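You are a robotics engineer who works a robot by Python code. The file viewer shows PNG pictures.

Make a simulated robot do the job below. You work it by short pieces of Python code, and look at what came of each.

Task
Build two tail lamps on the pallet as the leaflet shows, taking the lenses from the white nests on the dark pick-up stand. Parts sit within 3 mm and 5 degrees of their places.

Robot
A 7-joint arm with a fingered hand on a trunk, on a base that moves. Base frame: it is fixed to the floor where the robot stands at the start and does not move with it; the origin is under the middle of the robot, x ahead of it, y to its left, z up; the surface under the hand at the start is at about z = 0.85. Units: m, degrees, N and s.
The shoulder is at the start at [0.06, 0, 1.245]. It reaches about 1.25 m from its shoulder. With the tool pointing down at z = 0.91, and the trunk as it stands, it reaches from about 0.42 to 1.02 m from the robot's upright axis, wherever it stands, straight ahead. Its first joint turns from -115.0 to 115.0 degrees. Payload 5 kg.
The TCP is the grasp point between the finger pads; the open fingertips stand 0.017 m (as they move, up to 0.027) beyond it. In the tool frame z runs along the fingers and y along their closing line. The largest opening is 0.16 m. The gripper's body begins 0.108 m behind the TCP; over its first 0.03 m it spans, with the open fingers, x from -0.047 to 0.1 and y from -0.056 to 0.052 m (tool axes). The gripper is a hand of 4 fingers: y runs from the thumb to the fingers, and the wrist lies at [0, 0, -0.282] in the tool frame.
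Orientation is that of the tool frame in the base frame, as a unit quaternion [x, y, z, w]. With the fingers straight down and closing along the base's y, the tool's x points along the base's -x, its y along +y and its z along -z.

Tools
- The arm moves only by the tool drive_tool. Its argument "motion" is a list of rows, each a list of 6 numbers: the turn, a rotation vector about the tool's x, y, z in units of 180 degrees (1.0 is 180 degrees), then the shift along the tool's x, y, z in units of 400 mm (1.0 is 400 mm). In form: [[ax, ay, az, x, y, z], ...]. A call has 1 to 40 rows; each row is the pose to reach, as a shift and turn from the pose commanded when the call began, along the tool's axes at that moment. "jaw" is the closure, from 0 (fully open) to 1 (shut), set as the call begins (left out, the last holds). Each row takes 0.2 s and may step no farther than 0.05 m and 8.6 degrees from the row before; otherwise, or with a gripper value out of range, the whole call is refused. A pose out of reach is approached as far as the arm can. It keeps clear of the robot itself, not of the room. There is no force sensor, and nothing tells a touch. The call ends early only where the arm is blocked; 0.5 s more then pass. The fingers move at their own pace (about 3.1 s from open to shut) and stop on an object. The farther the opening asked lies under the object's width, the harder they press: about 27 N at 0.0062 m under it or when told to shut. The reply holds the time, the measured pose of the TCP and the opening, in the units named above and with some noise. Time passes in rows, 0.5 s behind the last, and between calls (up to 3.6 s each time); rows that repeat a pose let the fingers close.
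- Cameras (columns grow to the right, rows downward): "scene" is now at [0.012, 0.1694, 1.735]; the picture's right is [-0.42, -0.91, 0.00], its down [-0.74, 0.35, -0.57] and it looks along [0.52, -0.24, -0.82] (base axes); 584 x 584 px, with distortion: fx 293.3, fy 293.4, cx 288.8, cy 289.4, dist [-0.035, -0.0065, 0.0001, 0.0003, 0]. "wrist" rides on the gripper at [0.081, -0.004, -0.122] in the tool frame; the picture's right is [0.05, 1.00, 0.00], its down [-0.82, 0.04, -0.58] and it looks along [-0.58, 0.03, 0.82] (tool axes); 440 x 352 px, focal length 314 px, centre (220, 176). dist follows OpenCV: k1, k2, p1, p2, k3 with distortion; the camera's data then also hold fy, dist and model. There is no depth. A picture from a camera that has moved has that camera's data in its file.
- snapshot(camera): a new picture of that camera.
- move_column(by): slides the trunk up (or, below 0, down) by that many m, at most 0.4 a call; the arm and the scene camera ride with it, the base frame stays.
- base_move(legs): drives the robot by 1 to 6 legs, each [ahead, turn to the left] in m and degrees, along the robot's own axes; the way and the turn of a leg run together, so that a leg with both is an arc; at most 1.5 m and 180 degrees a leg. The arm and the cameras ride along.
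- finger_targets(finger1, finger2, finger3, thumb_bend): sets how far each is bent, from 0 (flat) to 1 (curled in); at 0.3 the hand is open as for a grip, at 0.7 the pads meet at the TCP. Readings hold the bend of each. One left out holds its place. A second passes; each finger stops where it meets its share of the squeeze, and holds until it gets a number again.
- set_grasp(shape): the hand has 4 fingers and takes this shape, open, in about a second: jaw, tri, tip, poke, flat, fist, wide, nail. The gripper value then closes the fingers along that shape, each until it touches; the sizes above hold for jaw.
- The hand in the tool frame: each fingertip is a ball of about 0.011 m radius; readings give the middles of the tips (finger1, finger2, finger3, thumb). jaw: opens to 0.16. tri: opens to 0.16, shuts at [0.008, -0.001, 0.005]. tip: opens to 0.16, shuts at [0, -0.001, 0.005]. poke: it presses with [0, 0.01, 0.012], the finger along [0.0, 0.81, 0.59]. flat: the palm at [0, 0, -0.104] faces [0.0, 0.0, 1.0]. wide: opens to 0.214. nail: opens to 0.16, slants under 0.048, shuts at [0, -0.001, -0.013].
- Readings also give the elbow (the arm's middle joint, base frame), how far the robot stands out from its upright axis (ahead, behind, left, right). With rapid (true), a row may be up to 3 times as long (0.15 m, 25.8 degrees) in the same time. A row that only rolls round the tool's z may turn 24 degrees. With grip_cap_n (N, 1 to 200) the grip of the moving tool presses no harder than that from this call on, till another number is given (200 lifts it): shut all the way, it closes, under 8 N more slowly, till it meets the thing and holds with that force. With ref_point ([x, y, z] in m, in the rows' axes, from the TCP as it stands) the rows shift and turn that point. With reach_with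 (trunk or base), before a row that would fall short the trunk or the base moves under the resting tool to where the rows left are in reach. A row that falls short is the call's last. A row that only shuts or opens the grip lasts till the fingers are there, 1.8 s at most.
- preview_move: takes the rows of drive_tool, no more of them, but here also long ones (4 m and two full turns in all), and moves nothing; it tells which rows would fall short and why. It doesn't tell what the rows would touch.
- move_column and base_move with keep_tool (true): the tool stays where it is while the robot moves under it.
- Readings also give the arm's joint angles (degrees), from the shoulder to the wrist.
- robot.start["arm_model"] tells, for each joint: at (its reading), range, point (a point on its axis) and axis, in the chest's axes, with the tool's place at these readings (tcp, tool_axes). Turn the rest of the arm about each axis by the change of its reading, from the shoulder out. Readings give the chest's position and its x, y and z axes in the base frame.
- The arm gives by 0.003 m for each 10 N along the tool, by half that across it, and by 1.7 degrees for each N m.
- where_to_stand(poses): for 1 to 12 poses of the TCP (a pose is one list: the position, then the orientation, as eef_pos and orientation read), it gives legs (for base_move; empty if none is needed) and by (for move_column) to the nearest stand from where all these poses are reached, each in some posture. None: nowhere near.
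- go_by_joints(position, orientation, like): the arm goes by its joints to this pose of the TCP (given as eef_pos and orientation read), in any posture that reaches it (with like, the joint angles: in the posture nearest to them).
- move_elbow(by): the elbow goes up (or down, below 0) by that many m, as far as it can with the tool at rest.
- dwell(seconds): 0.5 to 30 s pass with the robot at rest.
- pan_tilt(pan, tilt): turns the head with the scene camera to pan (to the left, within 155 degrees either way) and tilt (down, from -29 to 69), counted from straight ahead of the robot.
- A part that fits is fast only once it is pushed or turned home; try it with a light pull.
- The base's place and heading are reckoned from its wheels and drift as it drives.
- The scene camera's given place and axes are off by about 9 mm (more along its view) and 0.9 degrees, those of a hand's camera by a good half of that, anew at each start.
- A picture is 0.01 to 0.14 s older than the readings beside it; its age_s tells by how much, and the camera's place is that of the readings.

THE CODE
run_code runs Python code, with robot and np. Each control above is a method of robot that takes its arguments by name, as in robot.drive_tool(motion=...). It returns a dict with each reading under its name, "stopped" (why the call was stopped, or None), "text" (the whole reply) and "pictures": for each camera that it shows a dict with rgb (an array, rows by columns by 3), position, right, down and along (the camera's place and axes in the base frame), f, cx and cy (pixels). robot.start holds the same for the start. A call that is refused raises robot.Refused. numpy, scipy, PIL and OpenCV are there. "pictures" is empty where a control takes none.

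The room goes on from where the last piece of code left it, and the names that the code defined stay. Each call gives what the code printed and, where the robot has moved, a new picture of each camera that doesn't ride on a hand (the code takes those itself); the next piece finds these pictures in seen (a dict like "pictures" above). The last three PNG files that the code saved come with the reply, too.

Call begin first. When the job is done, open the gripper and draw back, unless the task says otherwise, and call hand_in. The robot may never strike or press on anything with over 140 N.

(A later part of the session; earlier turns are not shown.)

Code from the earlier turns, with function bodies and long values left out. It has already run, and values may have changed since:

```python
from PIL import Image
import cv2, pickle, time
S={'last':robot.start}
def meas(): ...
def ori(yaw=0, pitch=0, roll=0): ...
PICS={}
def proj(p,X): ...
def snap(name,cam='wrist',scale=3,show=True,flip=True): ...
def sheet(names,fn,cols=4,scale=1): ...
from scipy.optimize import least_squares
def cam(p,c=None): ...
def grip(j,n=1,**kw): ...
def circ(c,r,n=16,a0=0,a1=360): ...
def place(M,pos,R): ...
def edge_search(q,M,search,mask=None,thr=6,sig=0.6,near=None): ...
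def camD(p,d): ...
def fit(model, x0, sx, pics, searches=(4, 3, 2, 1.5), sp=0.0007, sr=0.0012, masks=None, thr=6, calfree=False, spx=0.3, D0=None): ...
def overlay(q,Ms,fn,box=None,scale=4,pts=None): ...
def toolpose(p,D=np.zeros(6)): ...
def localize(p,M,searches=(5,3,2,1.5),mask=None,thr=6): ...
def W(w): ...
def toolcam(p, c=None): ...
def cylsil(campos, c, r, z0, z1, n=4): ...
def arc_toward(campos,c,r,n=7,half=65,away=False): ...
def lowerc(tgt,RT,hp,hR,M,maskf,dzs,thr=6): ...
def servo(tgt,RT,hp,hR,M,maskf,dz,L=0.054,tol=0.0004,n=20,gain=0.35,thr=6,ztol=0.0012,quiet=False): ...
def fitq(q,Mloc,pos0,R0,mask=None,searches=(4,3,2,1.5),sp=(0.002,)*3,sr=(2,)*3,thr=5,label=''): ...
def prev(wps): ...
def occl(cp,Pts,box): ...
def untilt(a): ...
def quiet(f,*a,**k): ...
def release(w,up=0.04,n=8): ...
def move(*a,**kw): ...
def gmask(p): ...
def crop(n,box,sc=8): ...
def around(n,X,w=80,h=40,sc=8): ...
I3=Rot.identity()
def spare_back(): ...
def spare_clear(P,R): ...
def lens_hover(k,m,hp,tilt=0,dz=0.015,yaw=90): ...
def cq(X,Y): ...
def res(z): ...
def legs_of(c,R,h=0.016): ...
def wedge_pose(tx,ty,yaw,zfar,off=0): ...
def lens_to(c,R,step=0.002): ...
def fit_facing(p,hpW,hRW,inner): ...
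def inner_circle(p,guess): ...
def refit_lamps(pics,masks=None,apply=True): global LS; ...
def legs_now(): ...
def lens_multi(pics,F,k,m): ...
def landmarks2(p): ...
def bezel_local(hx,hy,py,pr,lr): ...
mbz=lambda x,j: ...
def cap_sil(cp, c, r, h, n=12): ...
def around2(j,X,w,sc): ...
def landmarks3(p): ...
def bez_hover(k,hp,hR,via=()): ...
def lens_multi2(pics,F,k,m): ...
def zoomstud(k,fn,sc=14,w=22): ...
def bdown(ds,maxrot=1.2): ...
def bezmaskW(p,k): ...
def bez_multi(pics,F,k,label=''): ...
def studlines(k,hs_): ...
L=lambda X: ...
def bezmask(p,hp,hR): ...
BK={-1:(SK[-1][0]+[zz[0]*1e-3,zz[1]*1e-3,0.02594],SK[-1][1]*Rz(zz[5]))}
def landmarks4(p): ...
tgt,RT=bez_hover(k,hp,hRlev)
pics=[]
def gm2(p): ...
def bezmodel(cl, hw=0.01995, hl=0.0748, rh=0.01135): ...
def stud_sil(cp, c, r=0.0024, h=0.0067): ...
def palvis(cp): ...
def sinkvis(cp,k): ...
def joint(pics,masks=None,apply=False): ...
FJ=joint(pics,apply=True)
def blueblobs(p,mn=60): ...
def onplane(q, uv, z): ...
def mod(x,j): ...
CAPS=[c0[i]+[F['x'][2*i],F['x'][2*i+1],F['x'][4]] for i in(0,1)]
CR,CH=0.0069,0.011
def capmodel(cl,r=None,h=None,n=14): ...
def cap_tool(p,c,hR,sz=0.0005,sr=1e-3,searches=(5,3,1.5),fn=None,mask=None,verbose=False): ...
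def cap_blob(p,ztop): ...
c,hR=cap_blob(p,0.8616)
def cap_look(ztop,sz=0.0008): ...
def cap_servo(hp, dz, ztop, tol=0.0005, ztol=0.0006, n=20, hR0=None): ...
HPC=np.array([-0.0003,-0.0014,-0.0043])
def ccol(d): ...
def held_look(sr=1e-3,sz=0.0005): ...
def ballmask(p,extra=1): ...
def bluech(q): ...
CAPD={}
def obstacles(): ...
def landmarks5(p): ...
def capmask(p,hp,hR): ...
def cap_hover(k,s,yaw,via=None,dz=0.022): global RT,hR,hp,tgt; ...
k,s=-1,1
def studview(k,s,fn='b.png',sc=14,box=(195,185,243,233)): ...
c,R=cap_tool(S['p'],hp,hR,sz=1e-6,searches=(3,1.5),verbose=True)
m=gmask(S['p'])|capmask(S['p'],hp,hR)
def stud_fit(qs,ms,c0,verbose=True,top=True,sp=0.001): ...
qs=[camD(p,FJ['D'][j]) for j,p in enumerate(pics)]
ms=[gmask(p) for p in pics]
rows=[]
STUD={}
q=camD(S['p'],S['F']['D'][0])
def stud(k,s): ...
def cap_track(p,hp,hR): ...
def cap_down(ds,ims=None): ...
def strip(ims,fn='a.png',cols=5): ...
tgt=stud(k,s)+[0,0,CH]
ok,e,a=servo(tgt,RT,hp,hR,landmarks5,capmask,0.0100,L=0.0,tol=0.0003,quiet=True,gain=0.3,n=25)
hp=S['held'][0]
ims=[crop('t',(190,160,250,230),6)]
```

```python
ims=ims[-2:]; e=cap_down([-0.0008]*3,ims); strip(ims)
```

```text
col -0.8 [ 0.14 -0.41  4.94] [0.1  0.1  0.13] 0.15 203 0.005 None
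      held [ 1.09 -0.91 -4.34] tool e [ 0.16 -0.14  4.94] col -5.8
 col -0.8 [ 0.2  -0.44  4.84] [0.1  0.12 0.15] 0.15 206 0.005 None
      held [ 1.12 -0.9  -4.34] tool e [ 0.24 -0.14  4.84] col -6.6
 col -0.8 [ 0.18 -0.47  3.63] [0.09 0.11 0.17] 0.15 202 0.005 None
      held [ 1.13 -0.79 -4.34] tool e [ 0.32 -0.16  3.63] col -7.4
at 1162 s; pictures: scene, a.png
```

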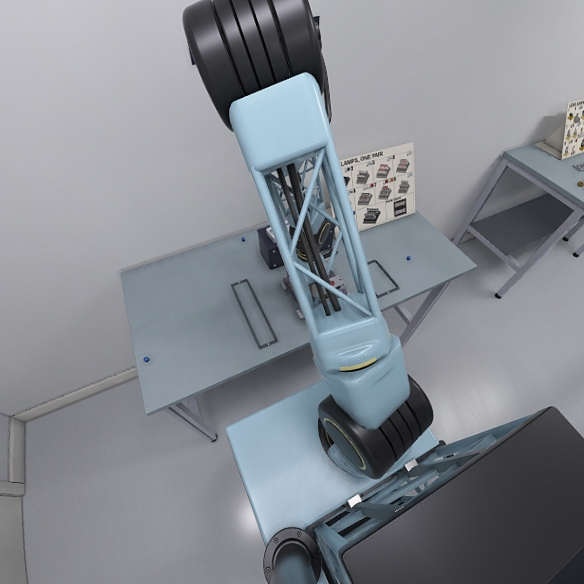

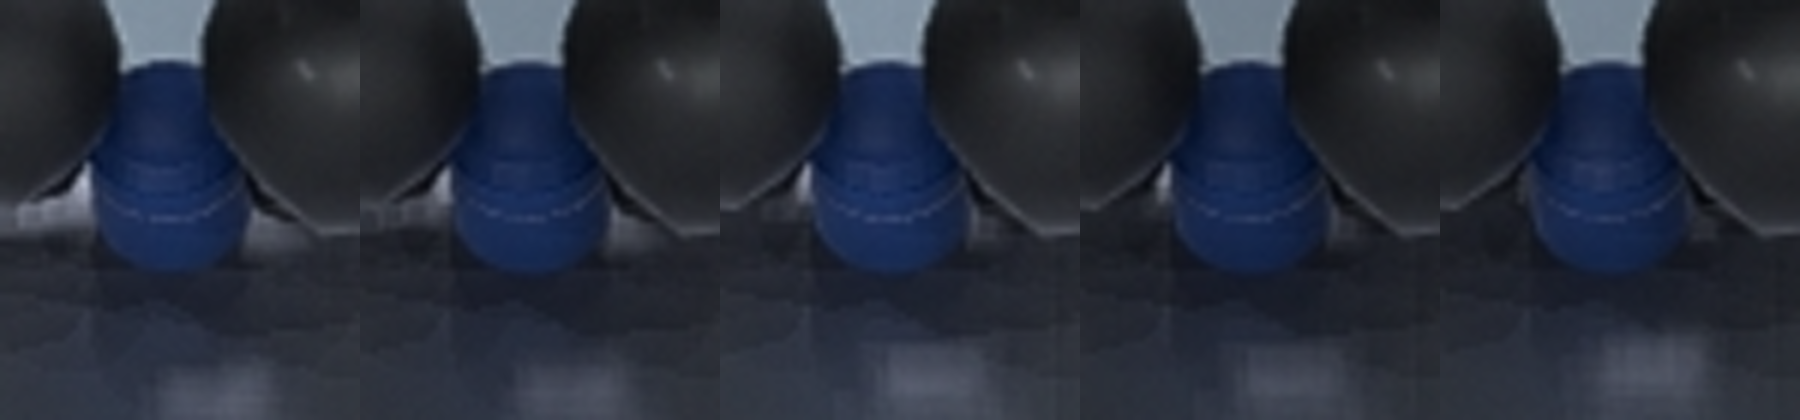

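```python
ims=[]; e=cap_down([-0.0009]*4,ims); strip(ims)
```

```text
col -0.9 [ 0.18 -0.5   2.59] [0.12 0.1  0.18] 0.18 202 0.005 None
      held [ 1.14 -0.77 -4.34] tool e [ 0.35 -0.18  2.59] col -8.3
 col -0.9 [-0.01 -0.49  1.82] [0.15 0.13 0.15] 0.17 201 0.005 None
      held [ 1.04 -0.8  -4.34] tool e [ 0.13 -0.27  1.82] col -9.2
 col -0.9 [ 0.   -0.39  0.97] [0.16 0.08 0.26] 0.18 209 0.0046 None
      held [ 0.79 -0.8  -4.34] tool e [ 0.15 -0.42  0.97] col -10.1
 col -0.9 [-0.03 -0.85  1.2 ] [0.2  0.07 0.23] 0.19 209 0.0046 None
      held [ 0.87 -0.78 -4.34] tool e [ 0.13 -0.8   1.2 ] col -11.0
at 1164 s; pictures: scene, a.png
```

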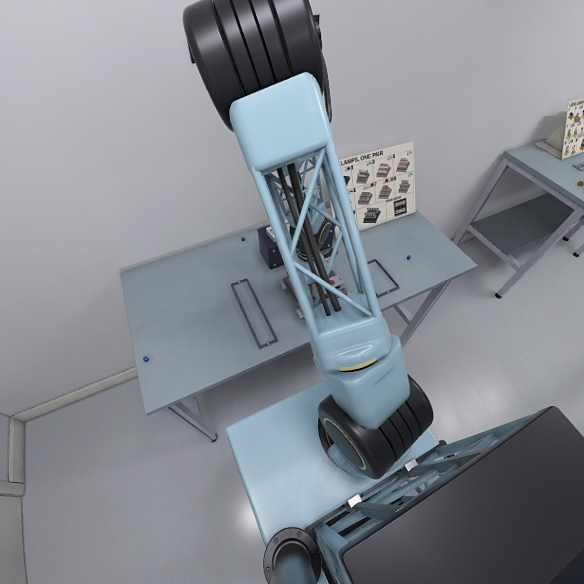

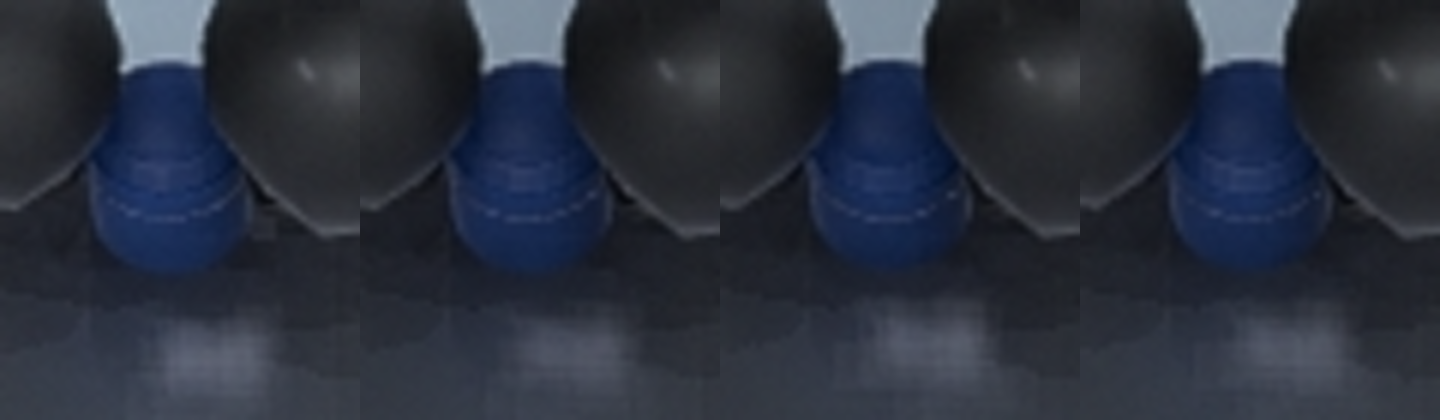

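```python
r=grip(1.0,2,grip_cap_n=12); print(r['width'],r['fingertips'])
def cap_track(p,hp,hR):
    q=bluech(toolcam(p)); M=capmodel(hR.inv().apply(q['position']-hp))
    c,R=quiet(fitq,q,M,hp,hR,mask=ballmask(p),searches=(3,1.5),sp=(.002,.002,1e-6),sr=(1e-3,)*3,thr=5); return c,hR
S['track']=cap_track
ims=[]; e=cap_down([0.0005,-0.0015,-0.001,-0.001,-0.001],ims); strip(ims); print(S['last']['fingertips'])
```

```text
0.0044 [[0.0303, 0.0949, 0.0046], [0.0001, 0.0131, -0.0115], [-0.0299, 0.0951, 0.0046], [0.0003, -0.0156, -0.0129]]
 col 0.5 [-0.03 -0.94  1.28] [0.2  0.03 0.25] 0.18 207 0.0043 None
      held [ 0.95 -0.72 -4.34] tool e [ 0.19 -0.81  1.28] col -10.5
 col -1.5 [-0.11 -0.9   1.21] [0.18 0.02 0.28] 0.2 209 0.0044 None
      held [ 0.92 -0.71 -4.34] tool e [ 0.12 -0.79  1.21] col -12.0
 col -1.0 [-0.06 -0.79  1.07] [ 0.14 -0.04  0.24] 0.18 206 0.0049 None
      held [ 0.83 -0.69 -4.34] tool e [ 0.2  -0.78  1.07] col -13.0
 col -1.0 [-0.07 -0.68  0.82] [ 0.16 -0.04  0.23] 0.19 208 0.0048 None
      held [ 0.72 -0.7  -4.34] tool e [ 0.17 -0.78  0.82] col -14.0
 col -1.0 [-0.11 -0.59  0.63] [ 0.16 -0.05  0.25] 0.19 209 0.0056 None
      held [ 0.61 -0.68 -4.34] tool e [ 0.15 -0.81  0.63] col -15.0
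[[0.0303, 0.0949, 0.0046], [0.0001, 0.0129, -0.0117], [-0.0299, 0.0951, 0.0046], [0.0, -0.0159, -0.0146]]
at 1167 s; pictures: scene, a.png
```

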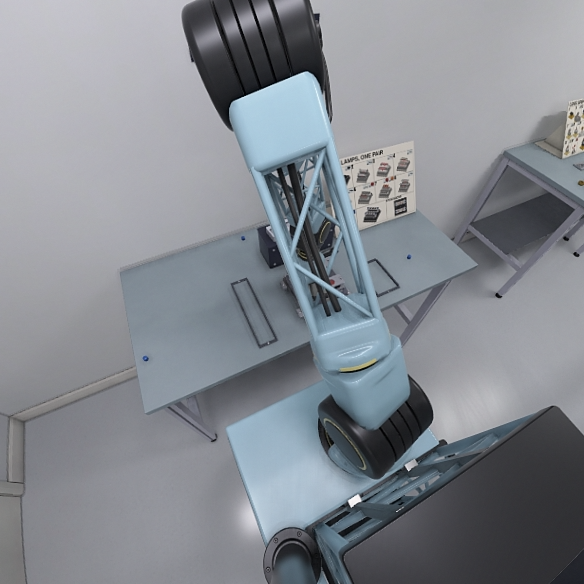

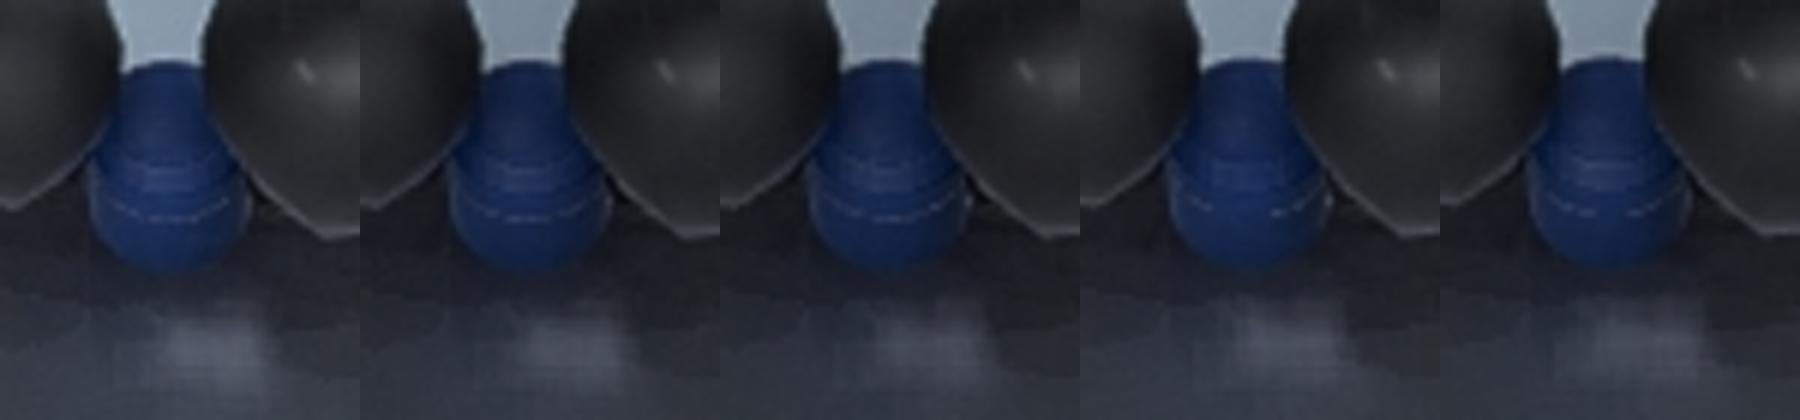

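```python
ims=[]; e=cap_down([-0.001]*3,ims); strip(ims); print(S['last']['fingertips'])
```

```text
col -1.0 [-0.17 -0.25  0.11] [ 0.11 -0.15  0.31] 0.19 207 0.0066 None
      held [ 0.31 -0.35 -4.34] tool e [ 0.43 -0.77  0.11] col -16.0
 col -1.0 [-0.18 -0.21 -0.01] [ 0.12 -0.13  0.28] 0.19 204 0.0067 None
      held [ 0.26 -0.35 -4.34] tool e [ 0.41 -0.77 -0.01] col -17.0
 col -1.0 [-0.19 -0.07 -0.24] [ 0.12 -0.13  0.26] 0.21 200 0.0075 None
      held [ 0.13 -0.41 -4.34] tool e [ 0.35 -0.76 -0.24] col -18.0
[[0.0303, 0.0949, 0.0046], [0.0002, 0.0144, -0.0126], [-0.0299, 0.0951, 0.0046], [0.0, -0.0159, -0.0146]]
at 1169 s; pictures: scene, a.png
```

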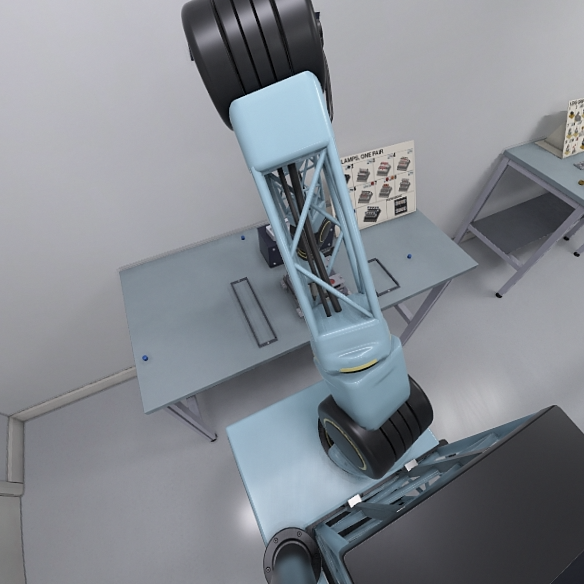

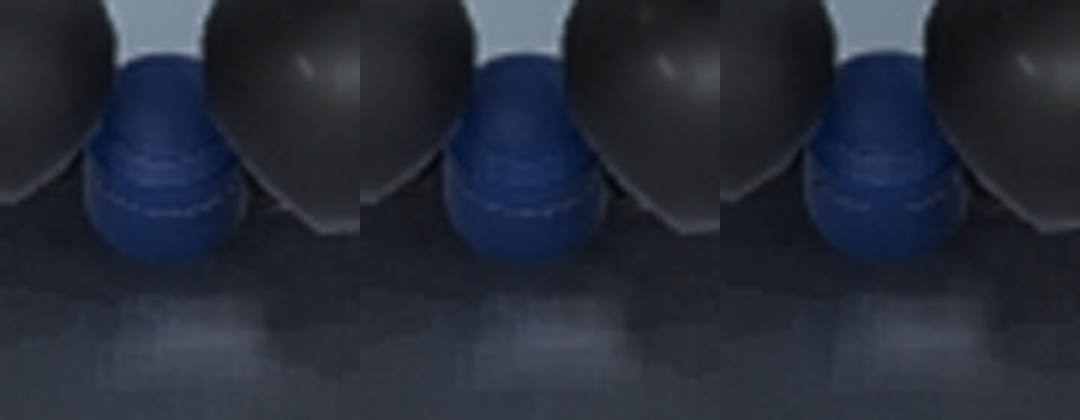

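```python
ims=[]; e=cap_down([0.004,0.004],ims); r=grip(1.0,2,grip_cap_n=6); print(r['width'])
def farmarks(p):
    cp=cam(p)['position']; return np.vstack([palvis(cp),place(bezmodel(None,0.01988,0.07476,0.0113),*BK[-k])])
def lift_report(k):
    p=S['p']; m=gmask(p)|capmask(p,*S['held']); F=localize(p,farmarks(p),mask=m); q=camD(p,F['D'][0]); t_,Rt_=toolpose(p,F['D'][0])
    po=quiet(fitq,q,bezmodel(None,0.01988,0.07476,0.0113),*BK[k],mask=m,sp=(.0003,.0003,.002),sr=(1.5,1e-3,.2),searches=(4,2,1.5))
    print('      >> cap e',np.round((t_+Rt_.apply(S['held'][0])-tgt)*1e3,2),'bezel end moved',np.round((po[0]+po[1].apply([0,s*.0679,0])-stud(k,s))*1e3,2))
e=cap_down([0.0005],ims); lift_report(k); snap('u0',show=False)
for i in range(3):
    e=cap_down([0.0009],ims); lift_report(k)
snap('u1',show=False)
a_=PICS['u0']['rgb'][::-1,::-1]; b_=PICS['u1']['rgb'][::-1,::-1]
im=np.dstack([a_.mean(2),b_.mean(2),b_.mean(2)]).astype(np.uint8)[150:,110:]
Image.fromarray(cv2.resize(im,None,fx=5,fy=5,interpolation=cv2.INTER_CUBIC)).save('b.png'); strip(ims,cols=6)
```

```text
col 4.0 [-0.12 -0.39  0.29] [ 0.16 -0.05  0.33] 0.18 205 0.0065 None
      held [ 0.43 -0.61 -4.34] tool e [ 0.21 -0.78  0.29] col -14.0
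 col 4.0 [-0.1  -0.83  1.12] [0.17 0.1  0.26] 0.18 204 0.0045 None
      held [ 0.86 -0.61 -4.34] tool e [ 0.23 -0.79  1.12] col -10.0
0.0045
 col 0.5 [-0.02 -0.8   0.99] [0.18 0.13 0.22] 0.18 205 0.0052 None
      held [ 0.87 -0.88 -4.34] tool e [ 0.04 -0.75  0.99] col -9.5
      >> cap e [-0.14 -0.61  1.25] bezel end moved [-0.2   0.2   0.72]
 col 0.9 [ 0.   -0.95  1.33] [0.19 0.08 0.22] 0.16 203 0.0051 None
      held [ 0.93 -0.97 -4.34] tool e [-0.03 -0.84  1.33] col -8.6
      >> cap e [-0.04 -0.73  1.52] bezel end moved [-0.1   0.2   0.57]
 col 0.9 [-0.02 -1.12  1.82] [0.19 0.08 0.21] 0.18 206 0.0049 None
      held [ 1.21 -1.09 -4.34] tool e [-0.17 -0.73  1.82] col -7.7
      >> cap e [-0.08 -1.    1.99] bezel end moved [-0.15  0.08  1.08]
 col 0.9 [ 0.16 -1.5   3.33] [ 0.07 -0.05  0.08] 0.22 204 0.0048 None
      held [ 2.19 -1.01 -4.34] tool e [ 0.09 -0.13  3.33] col -6.8
      >> cap e [ 0.28 -1.47  3.42] bezel end moved [ 0.18 -0.15  1.49]
at 1173 s; pictures: scene, b.png
```

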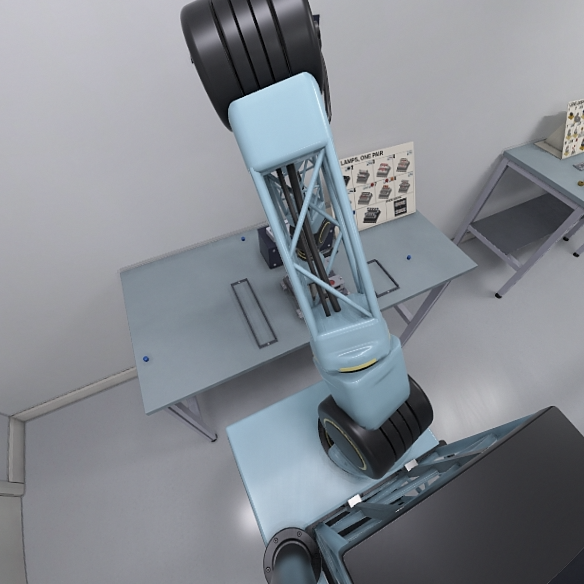

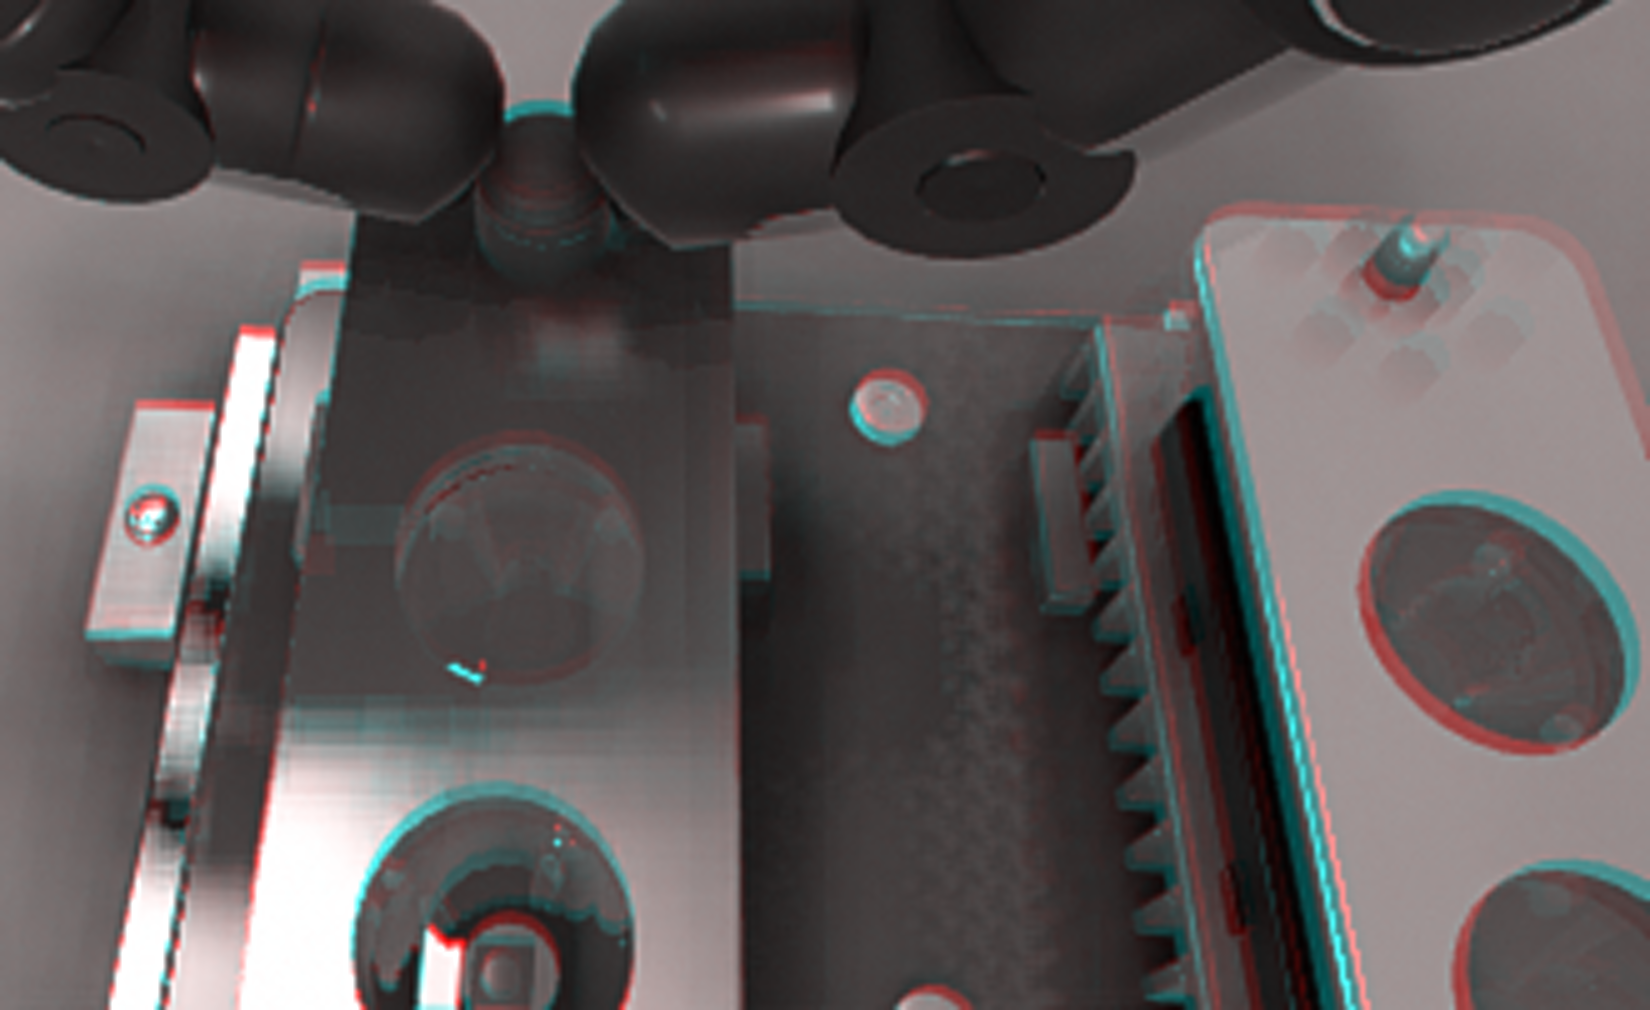

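```python
e=cap_down([-0.0012,-0.001]); lift_report(k)
CAPD[k,s]=True
release(0.018,0.03,n=4); snap('a')
```

```text
col -1.2 [ 0.1  -1.48  2.89] [ 0.11 -0.08  0.12] 0.2 200 0.0048 None
      held [ 2.16 -0.98 -4.34] tool e [ 0.06 -0.14  2.89] col -8.0
 col -1.0 [ 0.04 -1.27  2.06] [0.17 0.07 0.21] 0.17 205 0.0049 None
      held [ 2.05 -0.96 -4.34] tool e [ 0.01 -0.04  2.06] col -9.0
      >> cap e [ 0.02 -1.21  2.14] bezel end moved [-0.07  0.04  0.34]
0.0175
t=1178.0 pos=[0.4997, -0.1191, 0.9832] yaw/pitch/roll=[90.2, 0.0, 0.2] w=0.0178 stopped=None j=[-16.5, 29.5, -36.4, 134.1, -140.1, -27.2, -53.0] err mm [ 0.4  2.1 -0. ]
at 1178 s; pictures: scene, a.png
```

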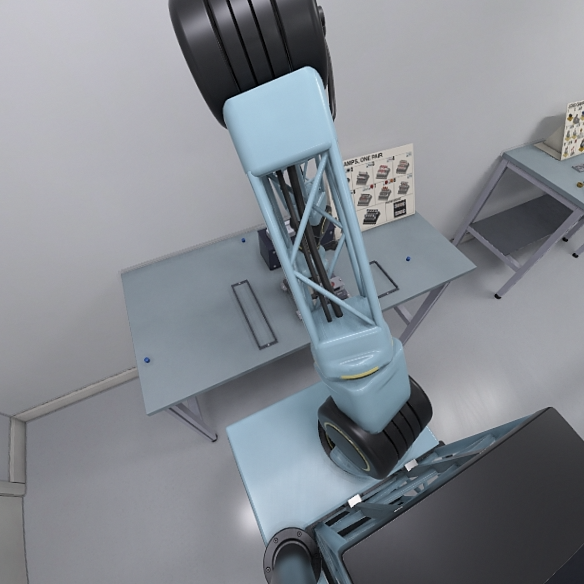

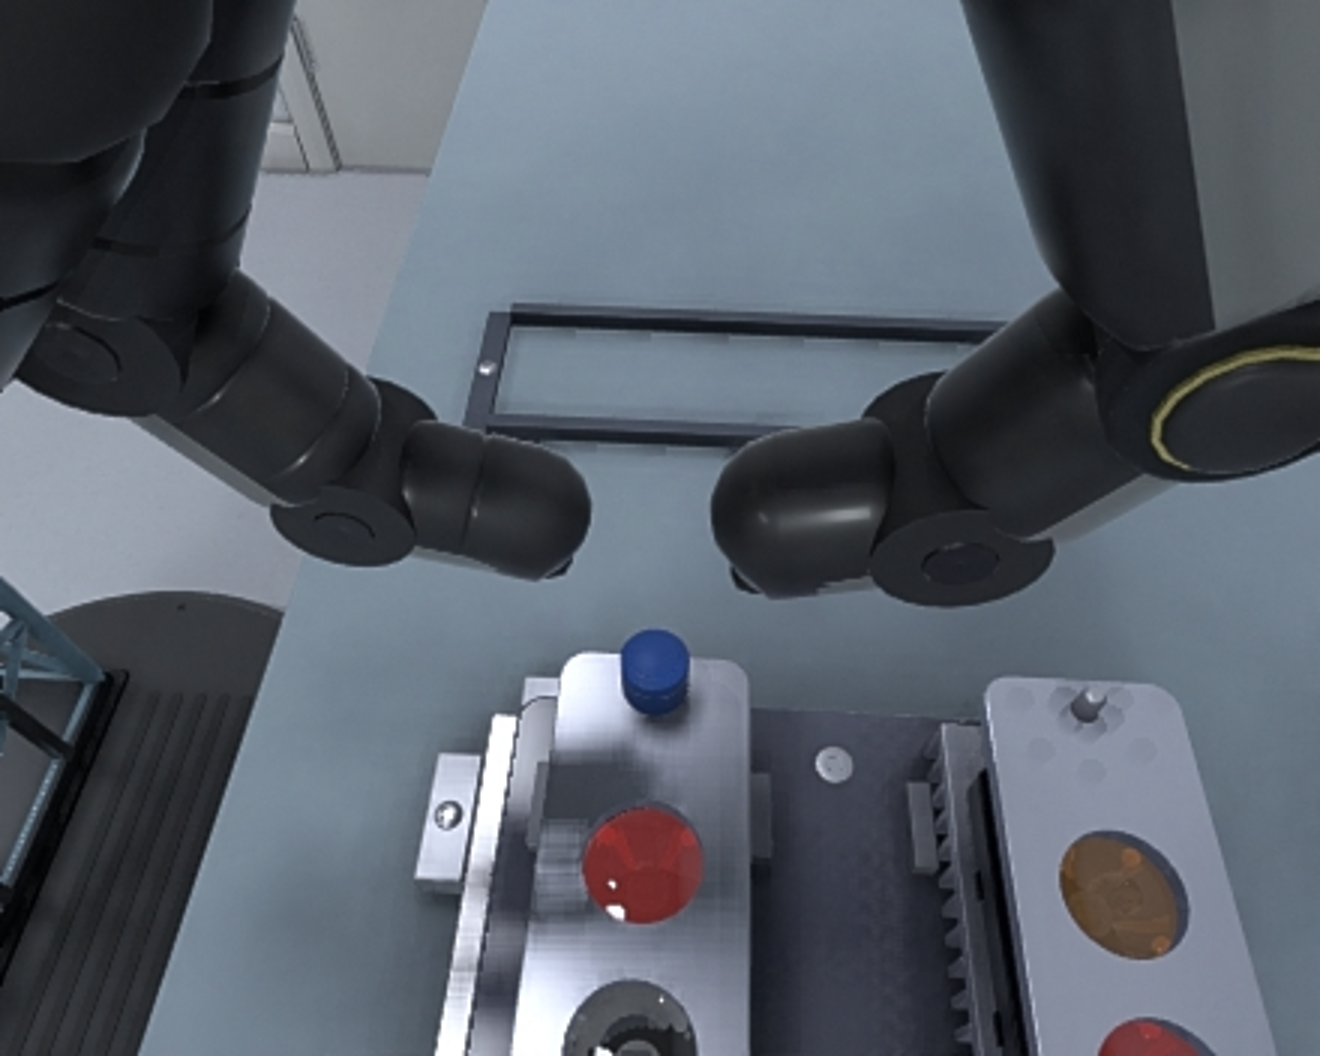

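```python
PICS['e0']=PICS['a']; move(S['cmd'][0]+[0,0,0.012],verbose=False); r=grip(W(0.08),5)
c_=stud(k,s)
for i,(P,R_) in enumerate([(c_+[0,-0.01,0.055],ori(45)),(c_+[-0.005,0,0.05],ori(0)),(c_+[-0.045,0.0,0.045],ori(0,30))]):
    t=prev([(P,R_)])
    if 'every row' not in t: print(t); break
    move(P,R_,step=0.02,hold=2); snap('e%d'%(i+1),show=False)
sheet(['e1','e2','e3'],'a.png',cols=3,scale=1.5)
Image.fromarray(around('e3',c_+[0,0,.004],w=45,h=30,sc=14)).save('b.png')
```

```text
t=1182.9 pos=[0.498, -0.1298, 0.9925] yaw/pitch/roll=[44.8, -0.0, 0.0] w=0.0804 stopped=None j=[-25.6, 33.3, -49.0, 133.7, -130.9, -33.1, -17.1] err mm [-0.2  1.7 -0. ]
t=1184.5 pos=[0.4922, -0.1204, 0.9881] yaw/pitch/roll=[-0.2, -0.1, -0.0] w=0.0804 stopped=None j=[-33.0, 38.7, -57.2, 134.8, -121.3, -37.9, 20.2] err mm [-1.   1.1  0.6]
would fall short: row 1 (row 1: joint 4 at its end (1 is at the shoulder); short by 0.021 m and 15.0 degrees; the last pose is in reach with the trunk moved by 0.25 m; with reach_with the robot looks for a place from which the rows are in reach)
fingertips at the last pose, as now bent (base frame): [[0.419, 0.005, 0.982], [0.455, -0.07, 0.978], [0.471, 0.005, 1.012], [0.454, -0.173, 0.98]]
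Traceback (most recent call last):
  File "code216", line 7, in <module>
    sheet(['e1','e2','e3'],'a.png',cols=3,scale=1.5)
    ~~~~~^^^^^^^^^^^^^^^^^^^^^^^^^^^^^^^^^^^^^^^^^^^
  File "code10", line 16, in sheet
    ims=[PICS[n]['rgb'][::-1,::-1] for n in names]
         ~~~~^^^
KeyError: 'e3'
at 1185 s; pictures: scene
```

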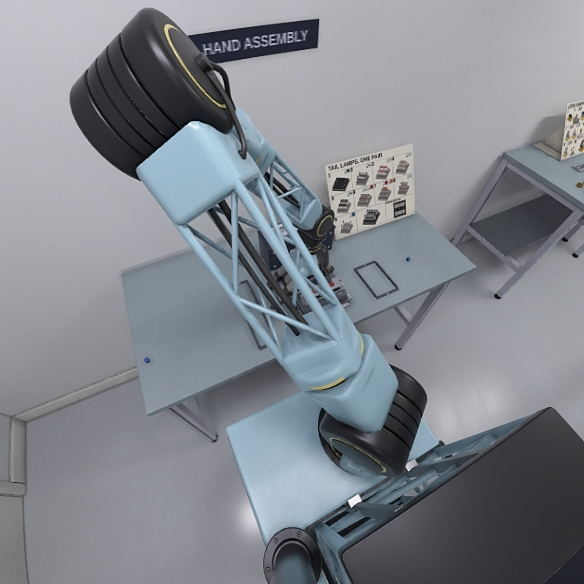

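```python
wps=[(c_+[0,-0.01,0.06],ori(45)),(c_+[0,-0.03,0.06],ori(90)),(c_+[0.0,-0.035,0.045],ori(90,28))]
t=prev(wps); print(t[:60])
if 'every row' in t: move(wps=wps,step=0.02,hold=2); snap('e3',show=False)
def cap_multi(names,keys,show=None):
    ps=[PICS[n] for n in names]; Ms=[landmarks5(p) for p in ps]; ms=[gmask(p) for p in ps]
    Ds=[localize(p,M,mask=m)['D'][0] for p,M,m in zip(ps,Ms,ms)]; qs=[camD(p,D) for p,D in zip(ps,Ds)]; ims=[]
    for key in keys:
        c0=stud(*key)+[0,0,CH]; z=np.zeros(5); sd=np.array([.001,.001,.002,.0001,.0003])
        def mod(z,q): w=z*sd; return cap_sil(q['position'],c0+w[:3]+[0,0,w[4]],CR+w[3],CH+w[4],14)
        qb=[bluech(q) for q in qs]
        for srch in(3,2,1.5):
            E=[edge_search(q,mod(z,q),srch,m_,8) for q,m_ in zip(qb,ms)]
            def res(z):
                o=np.concatenate([((proj(q,mod(z,q)[ok,:3])-e[ok])*nr[ok]).sum(1)/.3 for q,(e,nr,ok,_) in zip(qs,E) if ok.any()])
                return np.r_[np.sign(o)*np.sqrt(np.log1p(o*o)),z]
            o=least_squares(res,z,method='lm'); z=o.x
        w=z*sd*1e3; print('cap',key,'xy',np.round(w[:2],2),'foot above bezel',round(w[2],2),'r',round(6.9+w[3],2),'h',round(11+w[4],2),'n',[int(x[2].sum()) for x in E],'rms',round(np.median(np.abs(o.fun[:-5]))*.3,2))
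        for q in qs:
            u,v=(np.array([440,352])-proj(q,c0-[0,0,.006])[0]).astype(int)
            ims.append(overlay(q,[mod(z,q)],None,box=(u-24,v-24,u+24,v+24),scale=8) if 24<=u<=416 and 24<=v<=328 else np.zeros((384,384,3),np.uint8))
    if show: strip(ims,show,cols=len(names))
cap_multi(['e0','e1','e2','e3'],[(k,s)],'b.png'); sheet(['e1','e2','e3'],'a.png',cols=3,scale=1.5)
```

```text
every row is in reach
fingertips at the last pose, as now be
t=1188.3 pos=[0.4965, -0.1544, 0.983] yaw/pitch/roll=[90.0, 28.1, -0.1] w=0.0804 stopped=None j=[9.0, 36.5, -28.9, 124.7, -129.0, -54.6, -77.7] err mm [-1.7  2.1  0.5]
cap (-1, 1) xy [ 0.15 -0.15] foot above bezel 0.69 r 6.68 h 11.18 n [37, 38, 38, 38] rms 0.16
at 1188 s; pictures: scene, b.png, a.png
```

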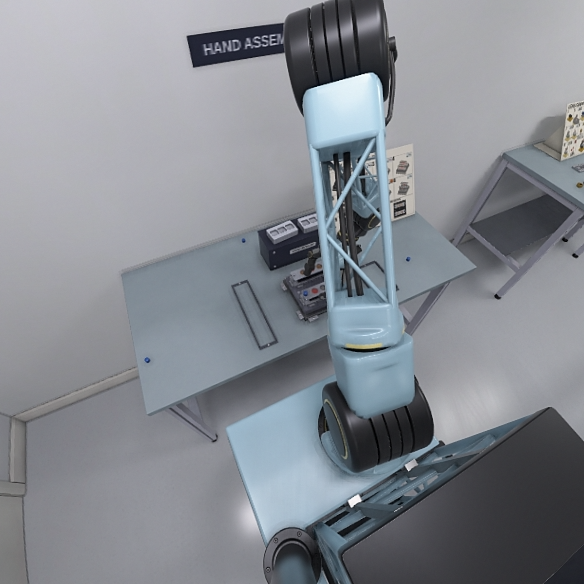

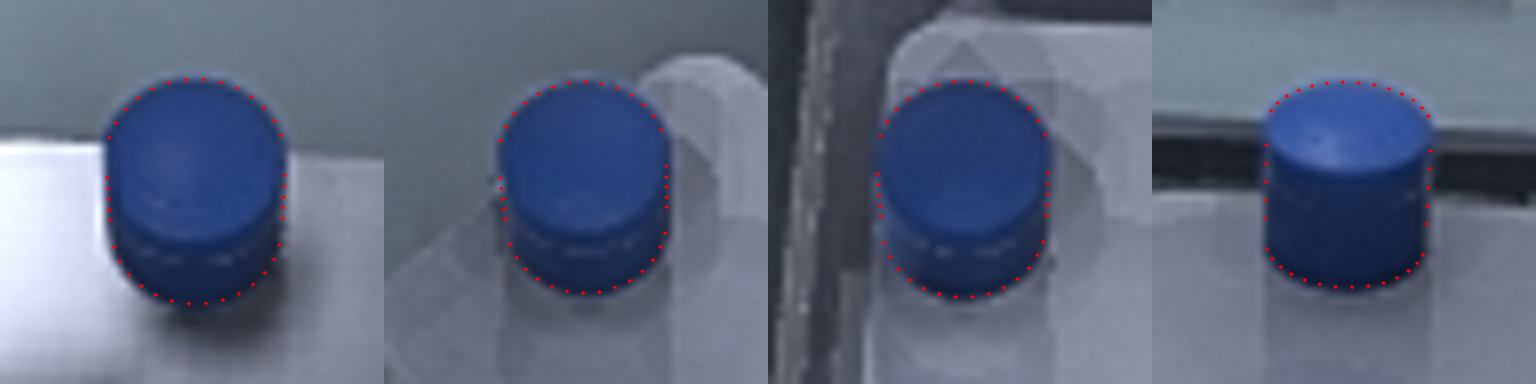

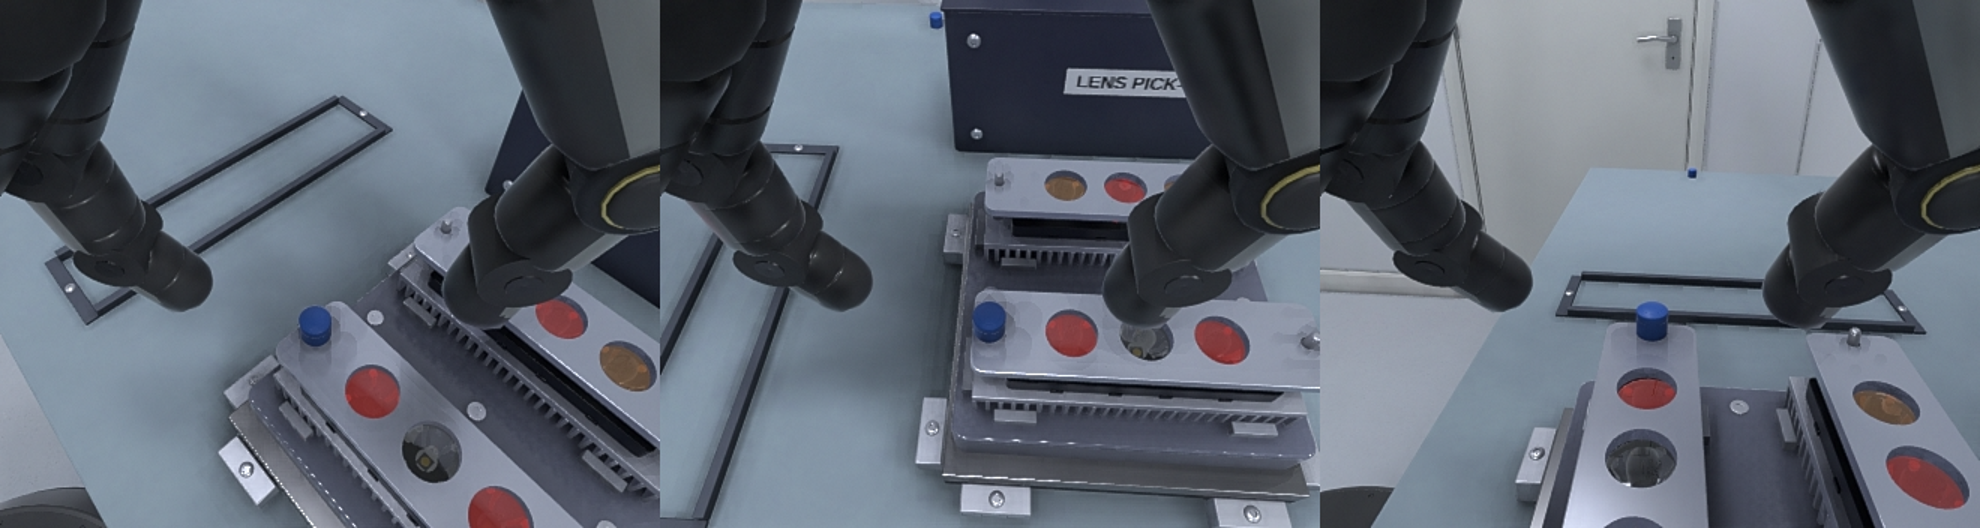

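```python
def cap_local(names,key,chrom=False,show=None):
    ps=[PICS[n] for n in names]; B=place(bezmodel(None,0.01988,0.07476,0.0113),*BK[key[0]]); c0=stud(*key)+[0,0,CH]
    B=B[np.linalg.norm(B[:,:3]-c0,axis=1)<0.085]
    Bs=[]
    for p in ps:
        cp=cam(p)['position']; m=np.zeros(len(B),bool)
        for kk in CAPD: m|=occl(cp,B[:,:3],(stud(*kk)+[0,0,.007],I3,(.008,.008,.008)))
        Bs.append(B[~m])
    cps=[cam(p)['position'] for p in ps]
    def mod(x,j): return np.vstack([Bs[j],cap_sil(cps[j],c0+x[:3]+[0,0,x[4]],CR+x[3],CH+x[4],14)])
    F=fit(mod,np.zeros(5),[.001,.001,.002,.0002,.0005],ps,sp=0.002,sr=0.003,masks=[gmask(p) for p in ps],searches=(4,2.5,1.5,1.2),thr=5)
    w=F['x']*1e3; print('cap',key,'xy',np.round(w[:2],2),'foot',round(w[2],2),'+-',round(F['sd'][2]*1e3,2),'r',round(6.9+w[3],2),'h',round(11+w[4],2),'rms',round(F['rms'],2),F['n'])
    if show:
        ims=[]
        for j,p in enumerate(ps):
            q=camD(p,F['D'][j]); u,v=(np.array([440,352])-proj(q,c0-[0,0,.006])[0]).astype(int); u=np.clip(u,48,392); v=np.clip(v,48,304)
            ims.append(overlay(q,[mod(F['x'],j)],None,box=(u-48,v-48,u+48,v+48),scale=5))
        strip(ims,show,cols=4)
    return F
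F=cap_local(['e0','e1','e2','e3'],(k,s),show='a.png')
Image.fromarray(around('e3',c_+[0,0,.004],w=45,h=30,sc=14)).save('b.png')
```

```text
cap (-1, 1) xy [ 0.19 -0.25] foot 0.37 +- 0.12 r 6.87 h 11.26 rms 0.13 499
at 1188 s; pictures: a.png, b.png
```

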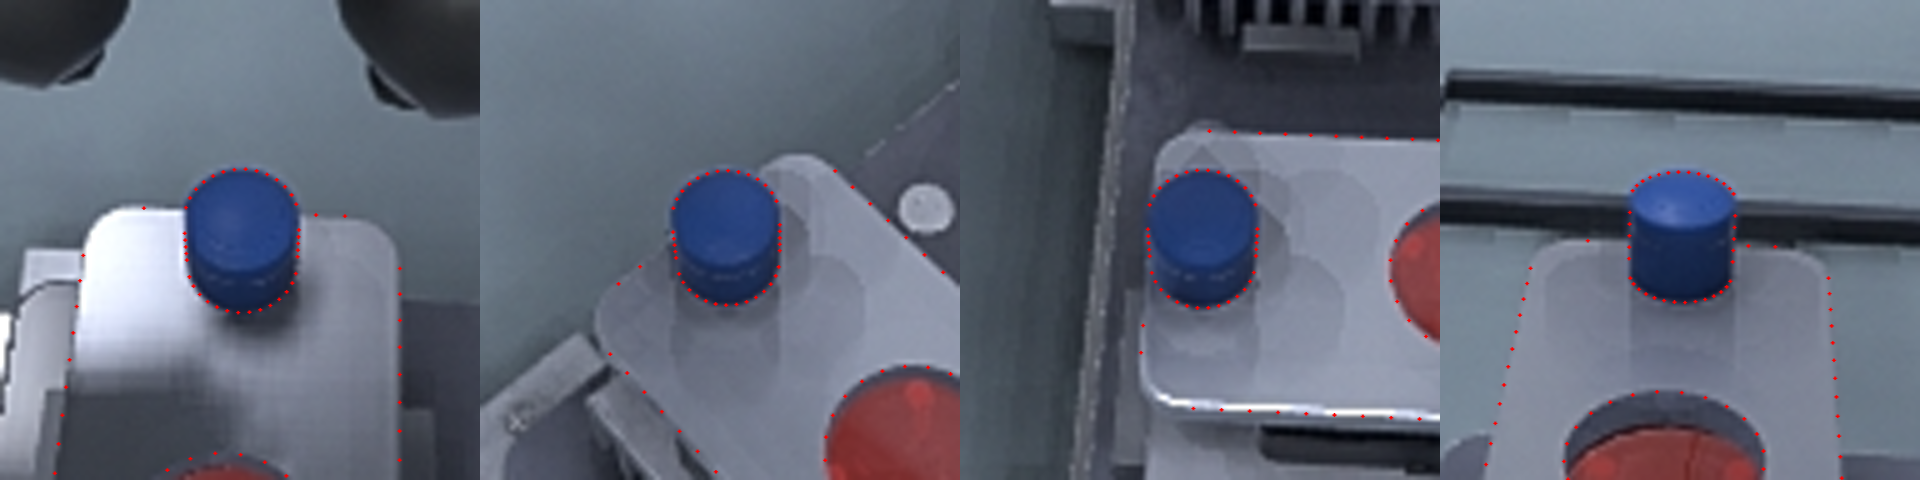

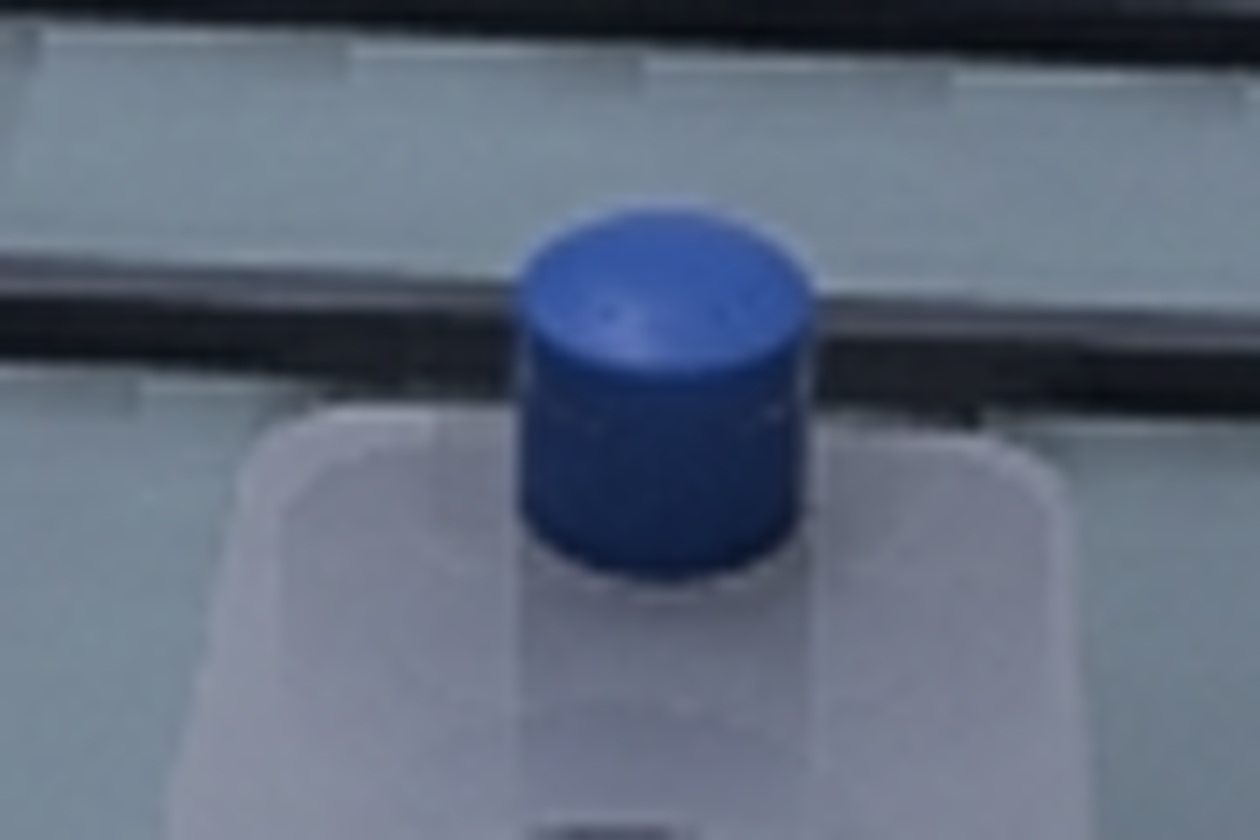

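```python
def cap_approach(cw,Rg,via):
    p0,R0=S['cmd']; Pg=np.array(cw)-Rg.apply(HPC)
    wps=via+[(Pg+[0,0,0.06],Rg),(Pg+[0,0,0.022],Rg)]
    t=prev(wps+[(Pg,Rg)])
    if 'every row' not in t: print(t); raise RuntimeError('reach')
    S['track']=None; S['col']=0
    move(wps=wps,step=0.035,hold=3,jaw=W(0.016),grip_cap_n=200); print(S['last']['width'])
    p=snap('t',show=False); c,hR_=cap_blob(p,cw[2]); t,Rt=toolpose(p); S['capw']=t+Rt.apply(c); print('blob',np.round(S['capw'],4))
    ok,c=cap_servo(HPC,0.012,cw[2],tol=0.0012,ztol=0.0015)
    m,Rm=meas(); a=(Rm*Rg.inv()).as_rotvec(); print('tilt',np.round(np.degrees(a),2))
    if np.degrees(np.hypot(*a[:2]))>0.5: untilt(a)
    r=grip(W(0.010),4); print(r['width'])
    ok,c=cap_servo(HPC,0.006,cw[2],tol=0.0005,ztol=0.0008); print(np.round(c*1e3,2))
    return ok,c
def cap_grab(c,ztop):
    ims=[crop('t',(185,160,255,225),5)]; dz=c[2]-HPC[2]
    for d in(-dz/3,)*3:
        ccol(d); c,Rt,w=cap_look(ztop); print(np.round(c*1e3,2)); 
    ims.append(crop('t',(185,160,255,225),5))
    if np.hypot(*(c-HPC)[:2])>0.0016 or abs(c[2]-HPC[2])>0.0009: strip(ims); raise RuntimeError('off')
    r=grip(1.0,3,grip_cap_n=4); print(r['width'],r['fingertips']); S['hc']=(c,Rt.inv())
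    for d in(0,0.002,0.004):
        if d: ccol(d)
        p,c,R=held_look(); print(np.round(c*1e3,2),S['last']['width']); ims.append(crop('t',(185,160,255,225),5))
    strip(ims); return c
HPC=np.array([0.0,-0.0013,-0.0043])
p0=S['cmd'][0]
ok,c=cap_approach(np.r_[CAPS[1][:2],0.8616],ori(90),[(np.r_[p0[:2],1.03],ori(90)),([0.51,-0.4,1.02],ori(90))])
if ok: c=cap_grab(c,0.8616)
```

```text
t=1192.9 pos=[0.5158, -0.6038, 0.8789] yaw/pitch/roll=[89.8, 0.1, -0.1] w=0.016 stopped=None j=[32.2, 60.6, -32.5, 86.0, -139.0, -45.7, -80.8] err mm [-2.1  2.9 -0.4]
0.016
blob [ 0.5194 -0.6052  0.8616]
 servo 0 [-2.98  0.71  9.85] cap [ 0.5197 -0.6065  0.8621]
 servo 2 [ 0.01 -0.32  0.56] cap [ 0.5206 -0.6051  0.8618]
tilt [-0.   -0.16 -0.16]
0.0093
 servo 0 [ 0.06 -0.59  6.62] cap [ 0.5206 -0.605   0.8615]
 servo 6 [-0.12 -0.25 -0.08] cap [ 0.5199 -0.6057  0.8614]
[-0.25 -1.41  1.62]
[-0.7  -1.25 -0.48]
[-0.57 -1.64 -1.19]
[-0.21 -1.29 -4.79]
0.0053 [[0.0297, 0.1083, -0.0015], [-0.0004, 0.013, -0.0109], [-0.0298, 0.1088, -0.0032], [0.0001, -0.0167, -0.0128]]
[-0.08 -1.12 -4.39] 0.0053
[-0.01 -1.21 -4.43] 0.0047
[ 0.01 -1.22 -4.45] 0.0047
at 1203 s; pictures: scene, a.png
```

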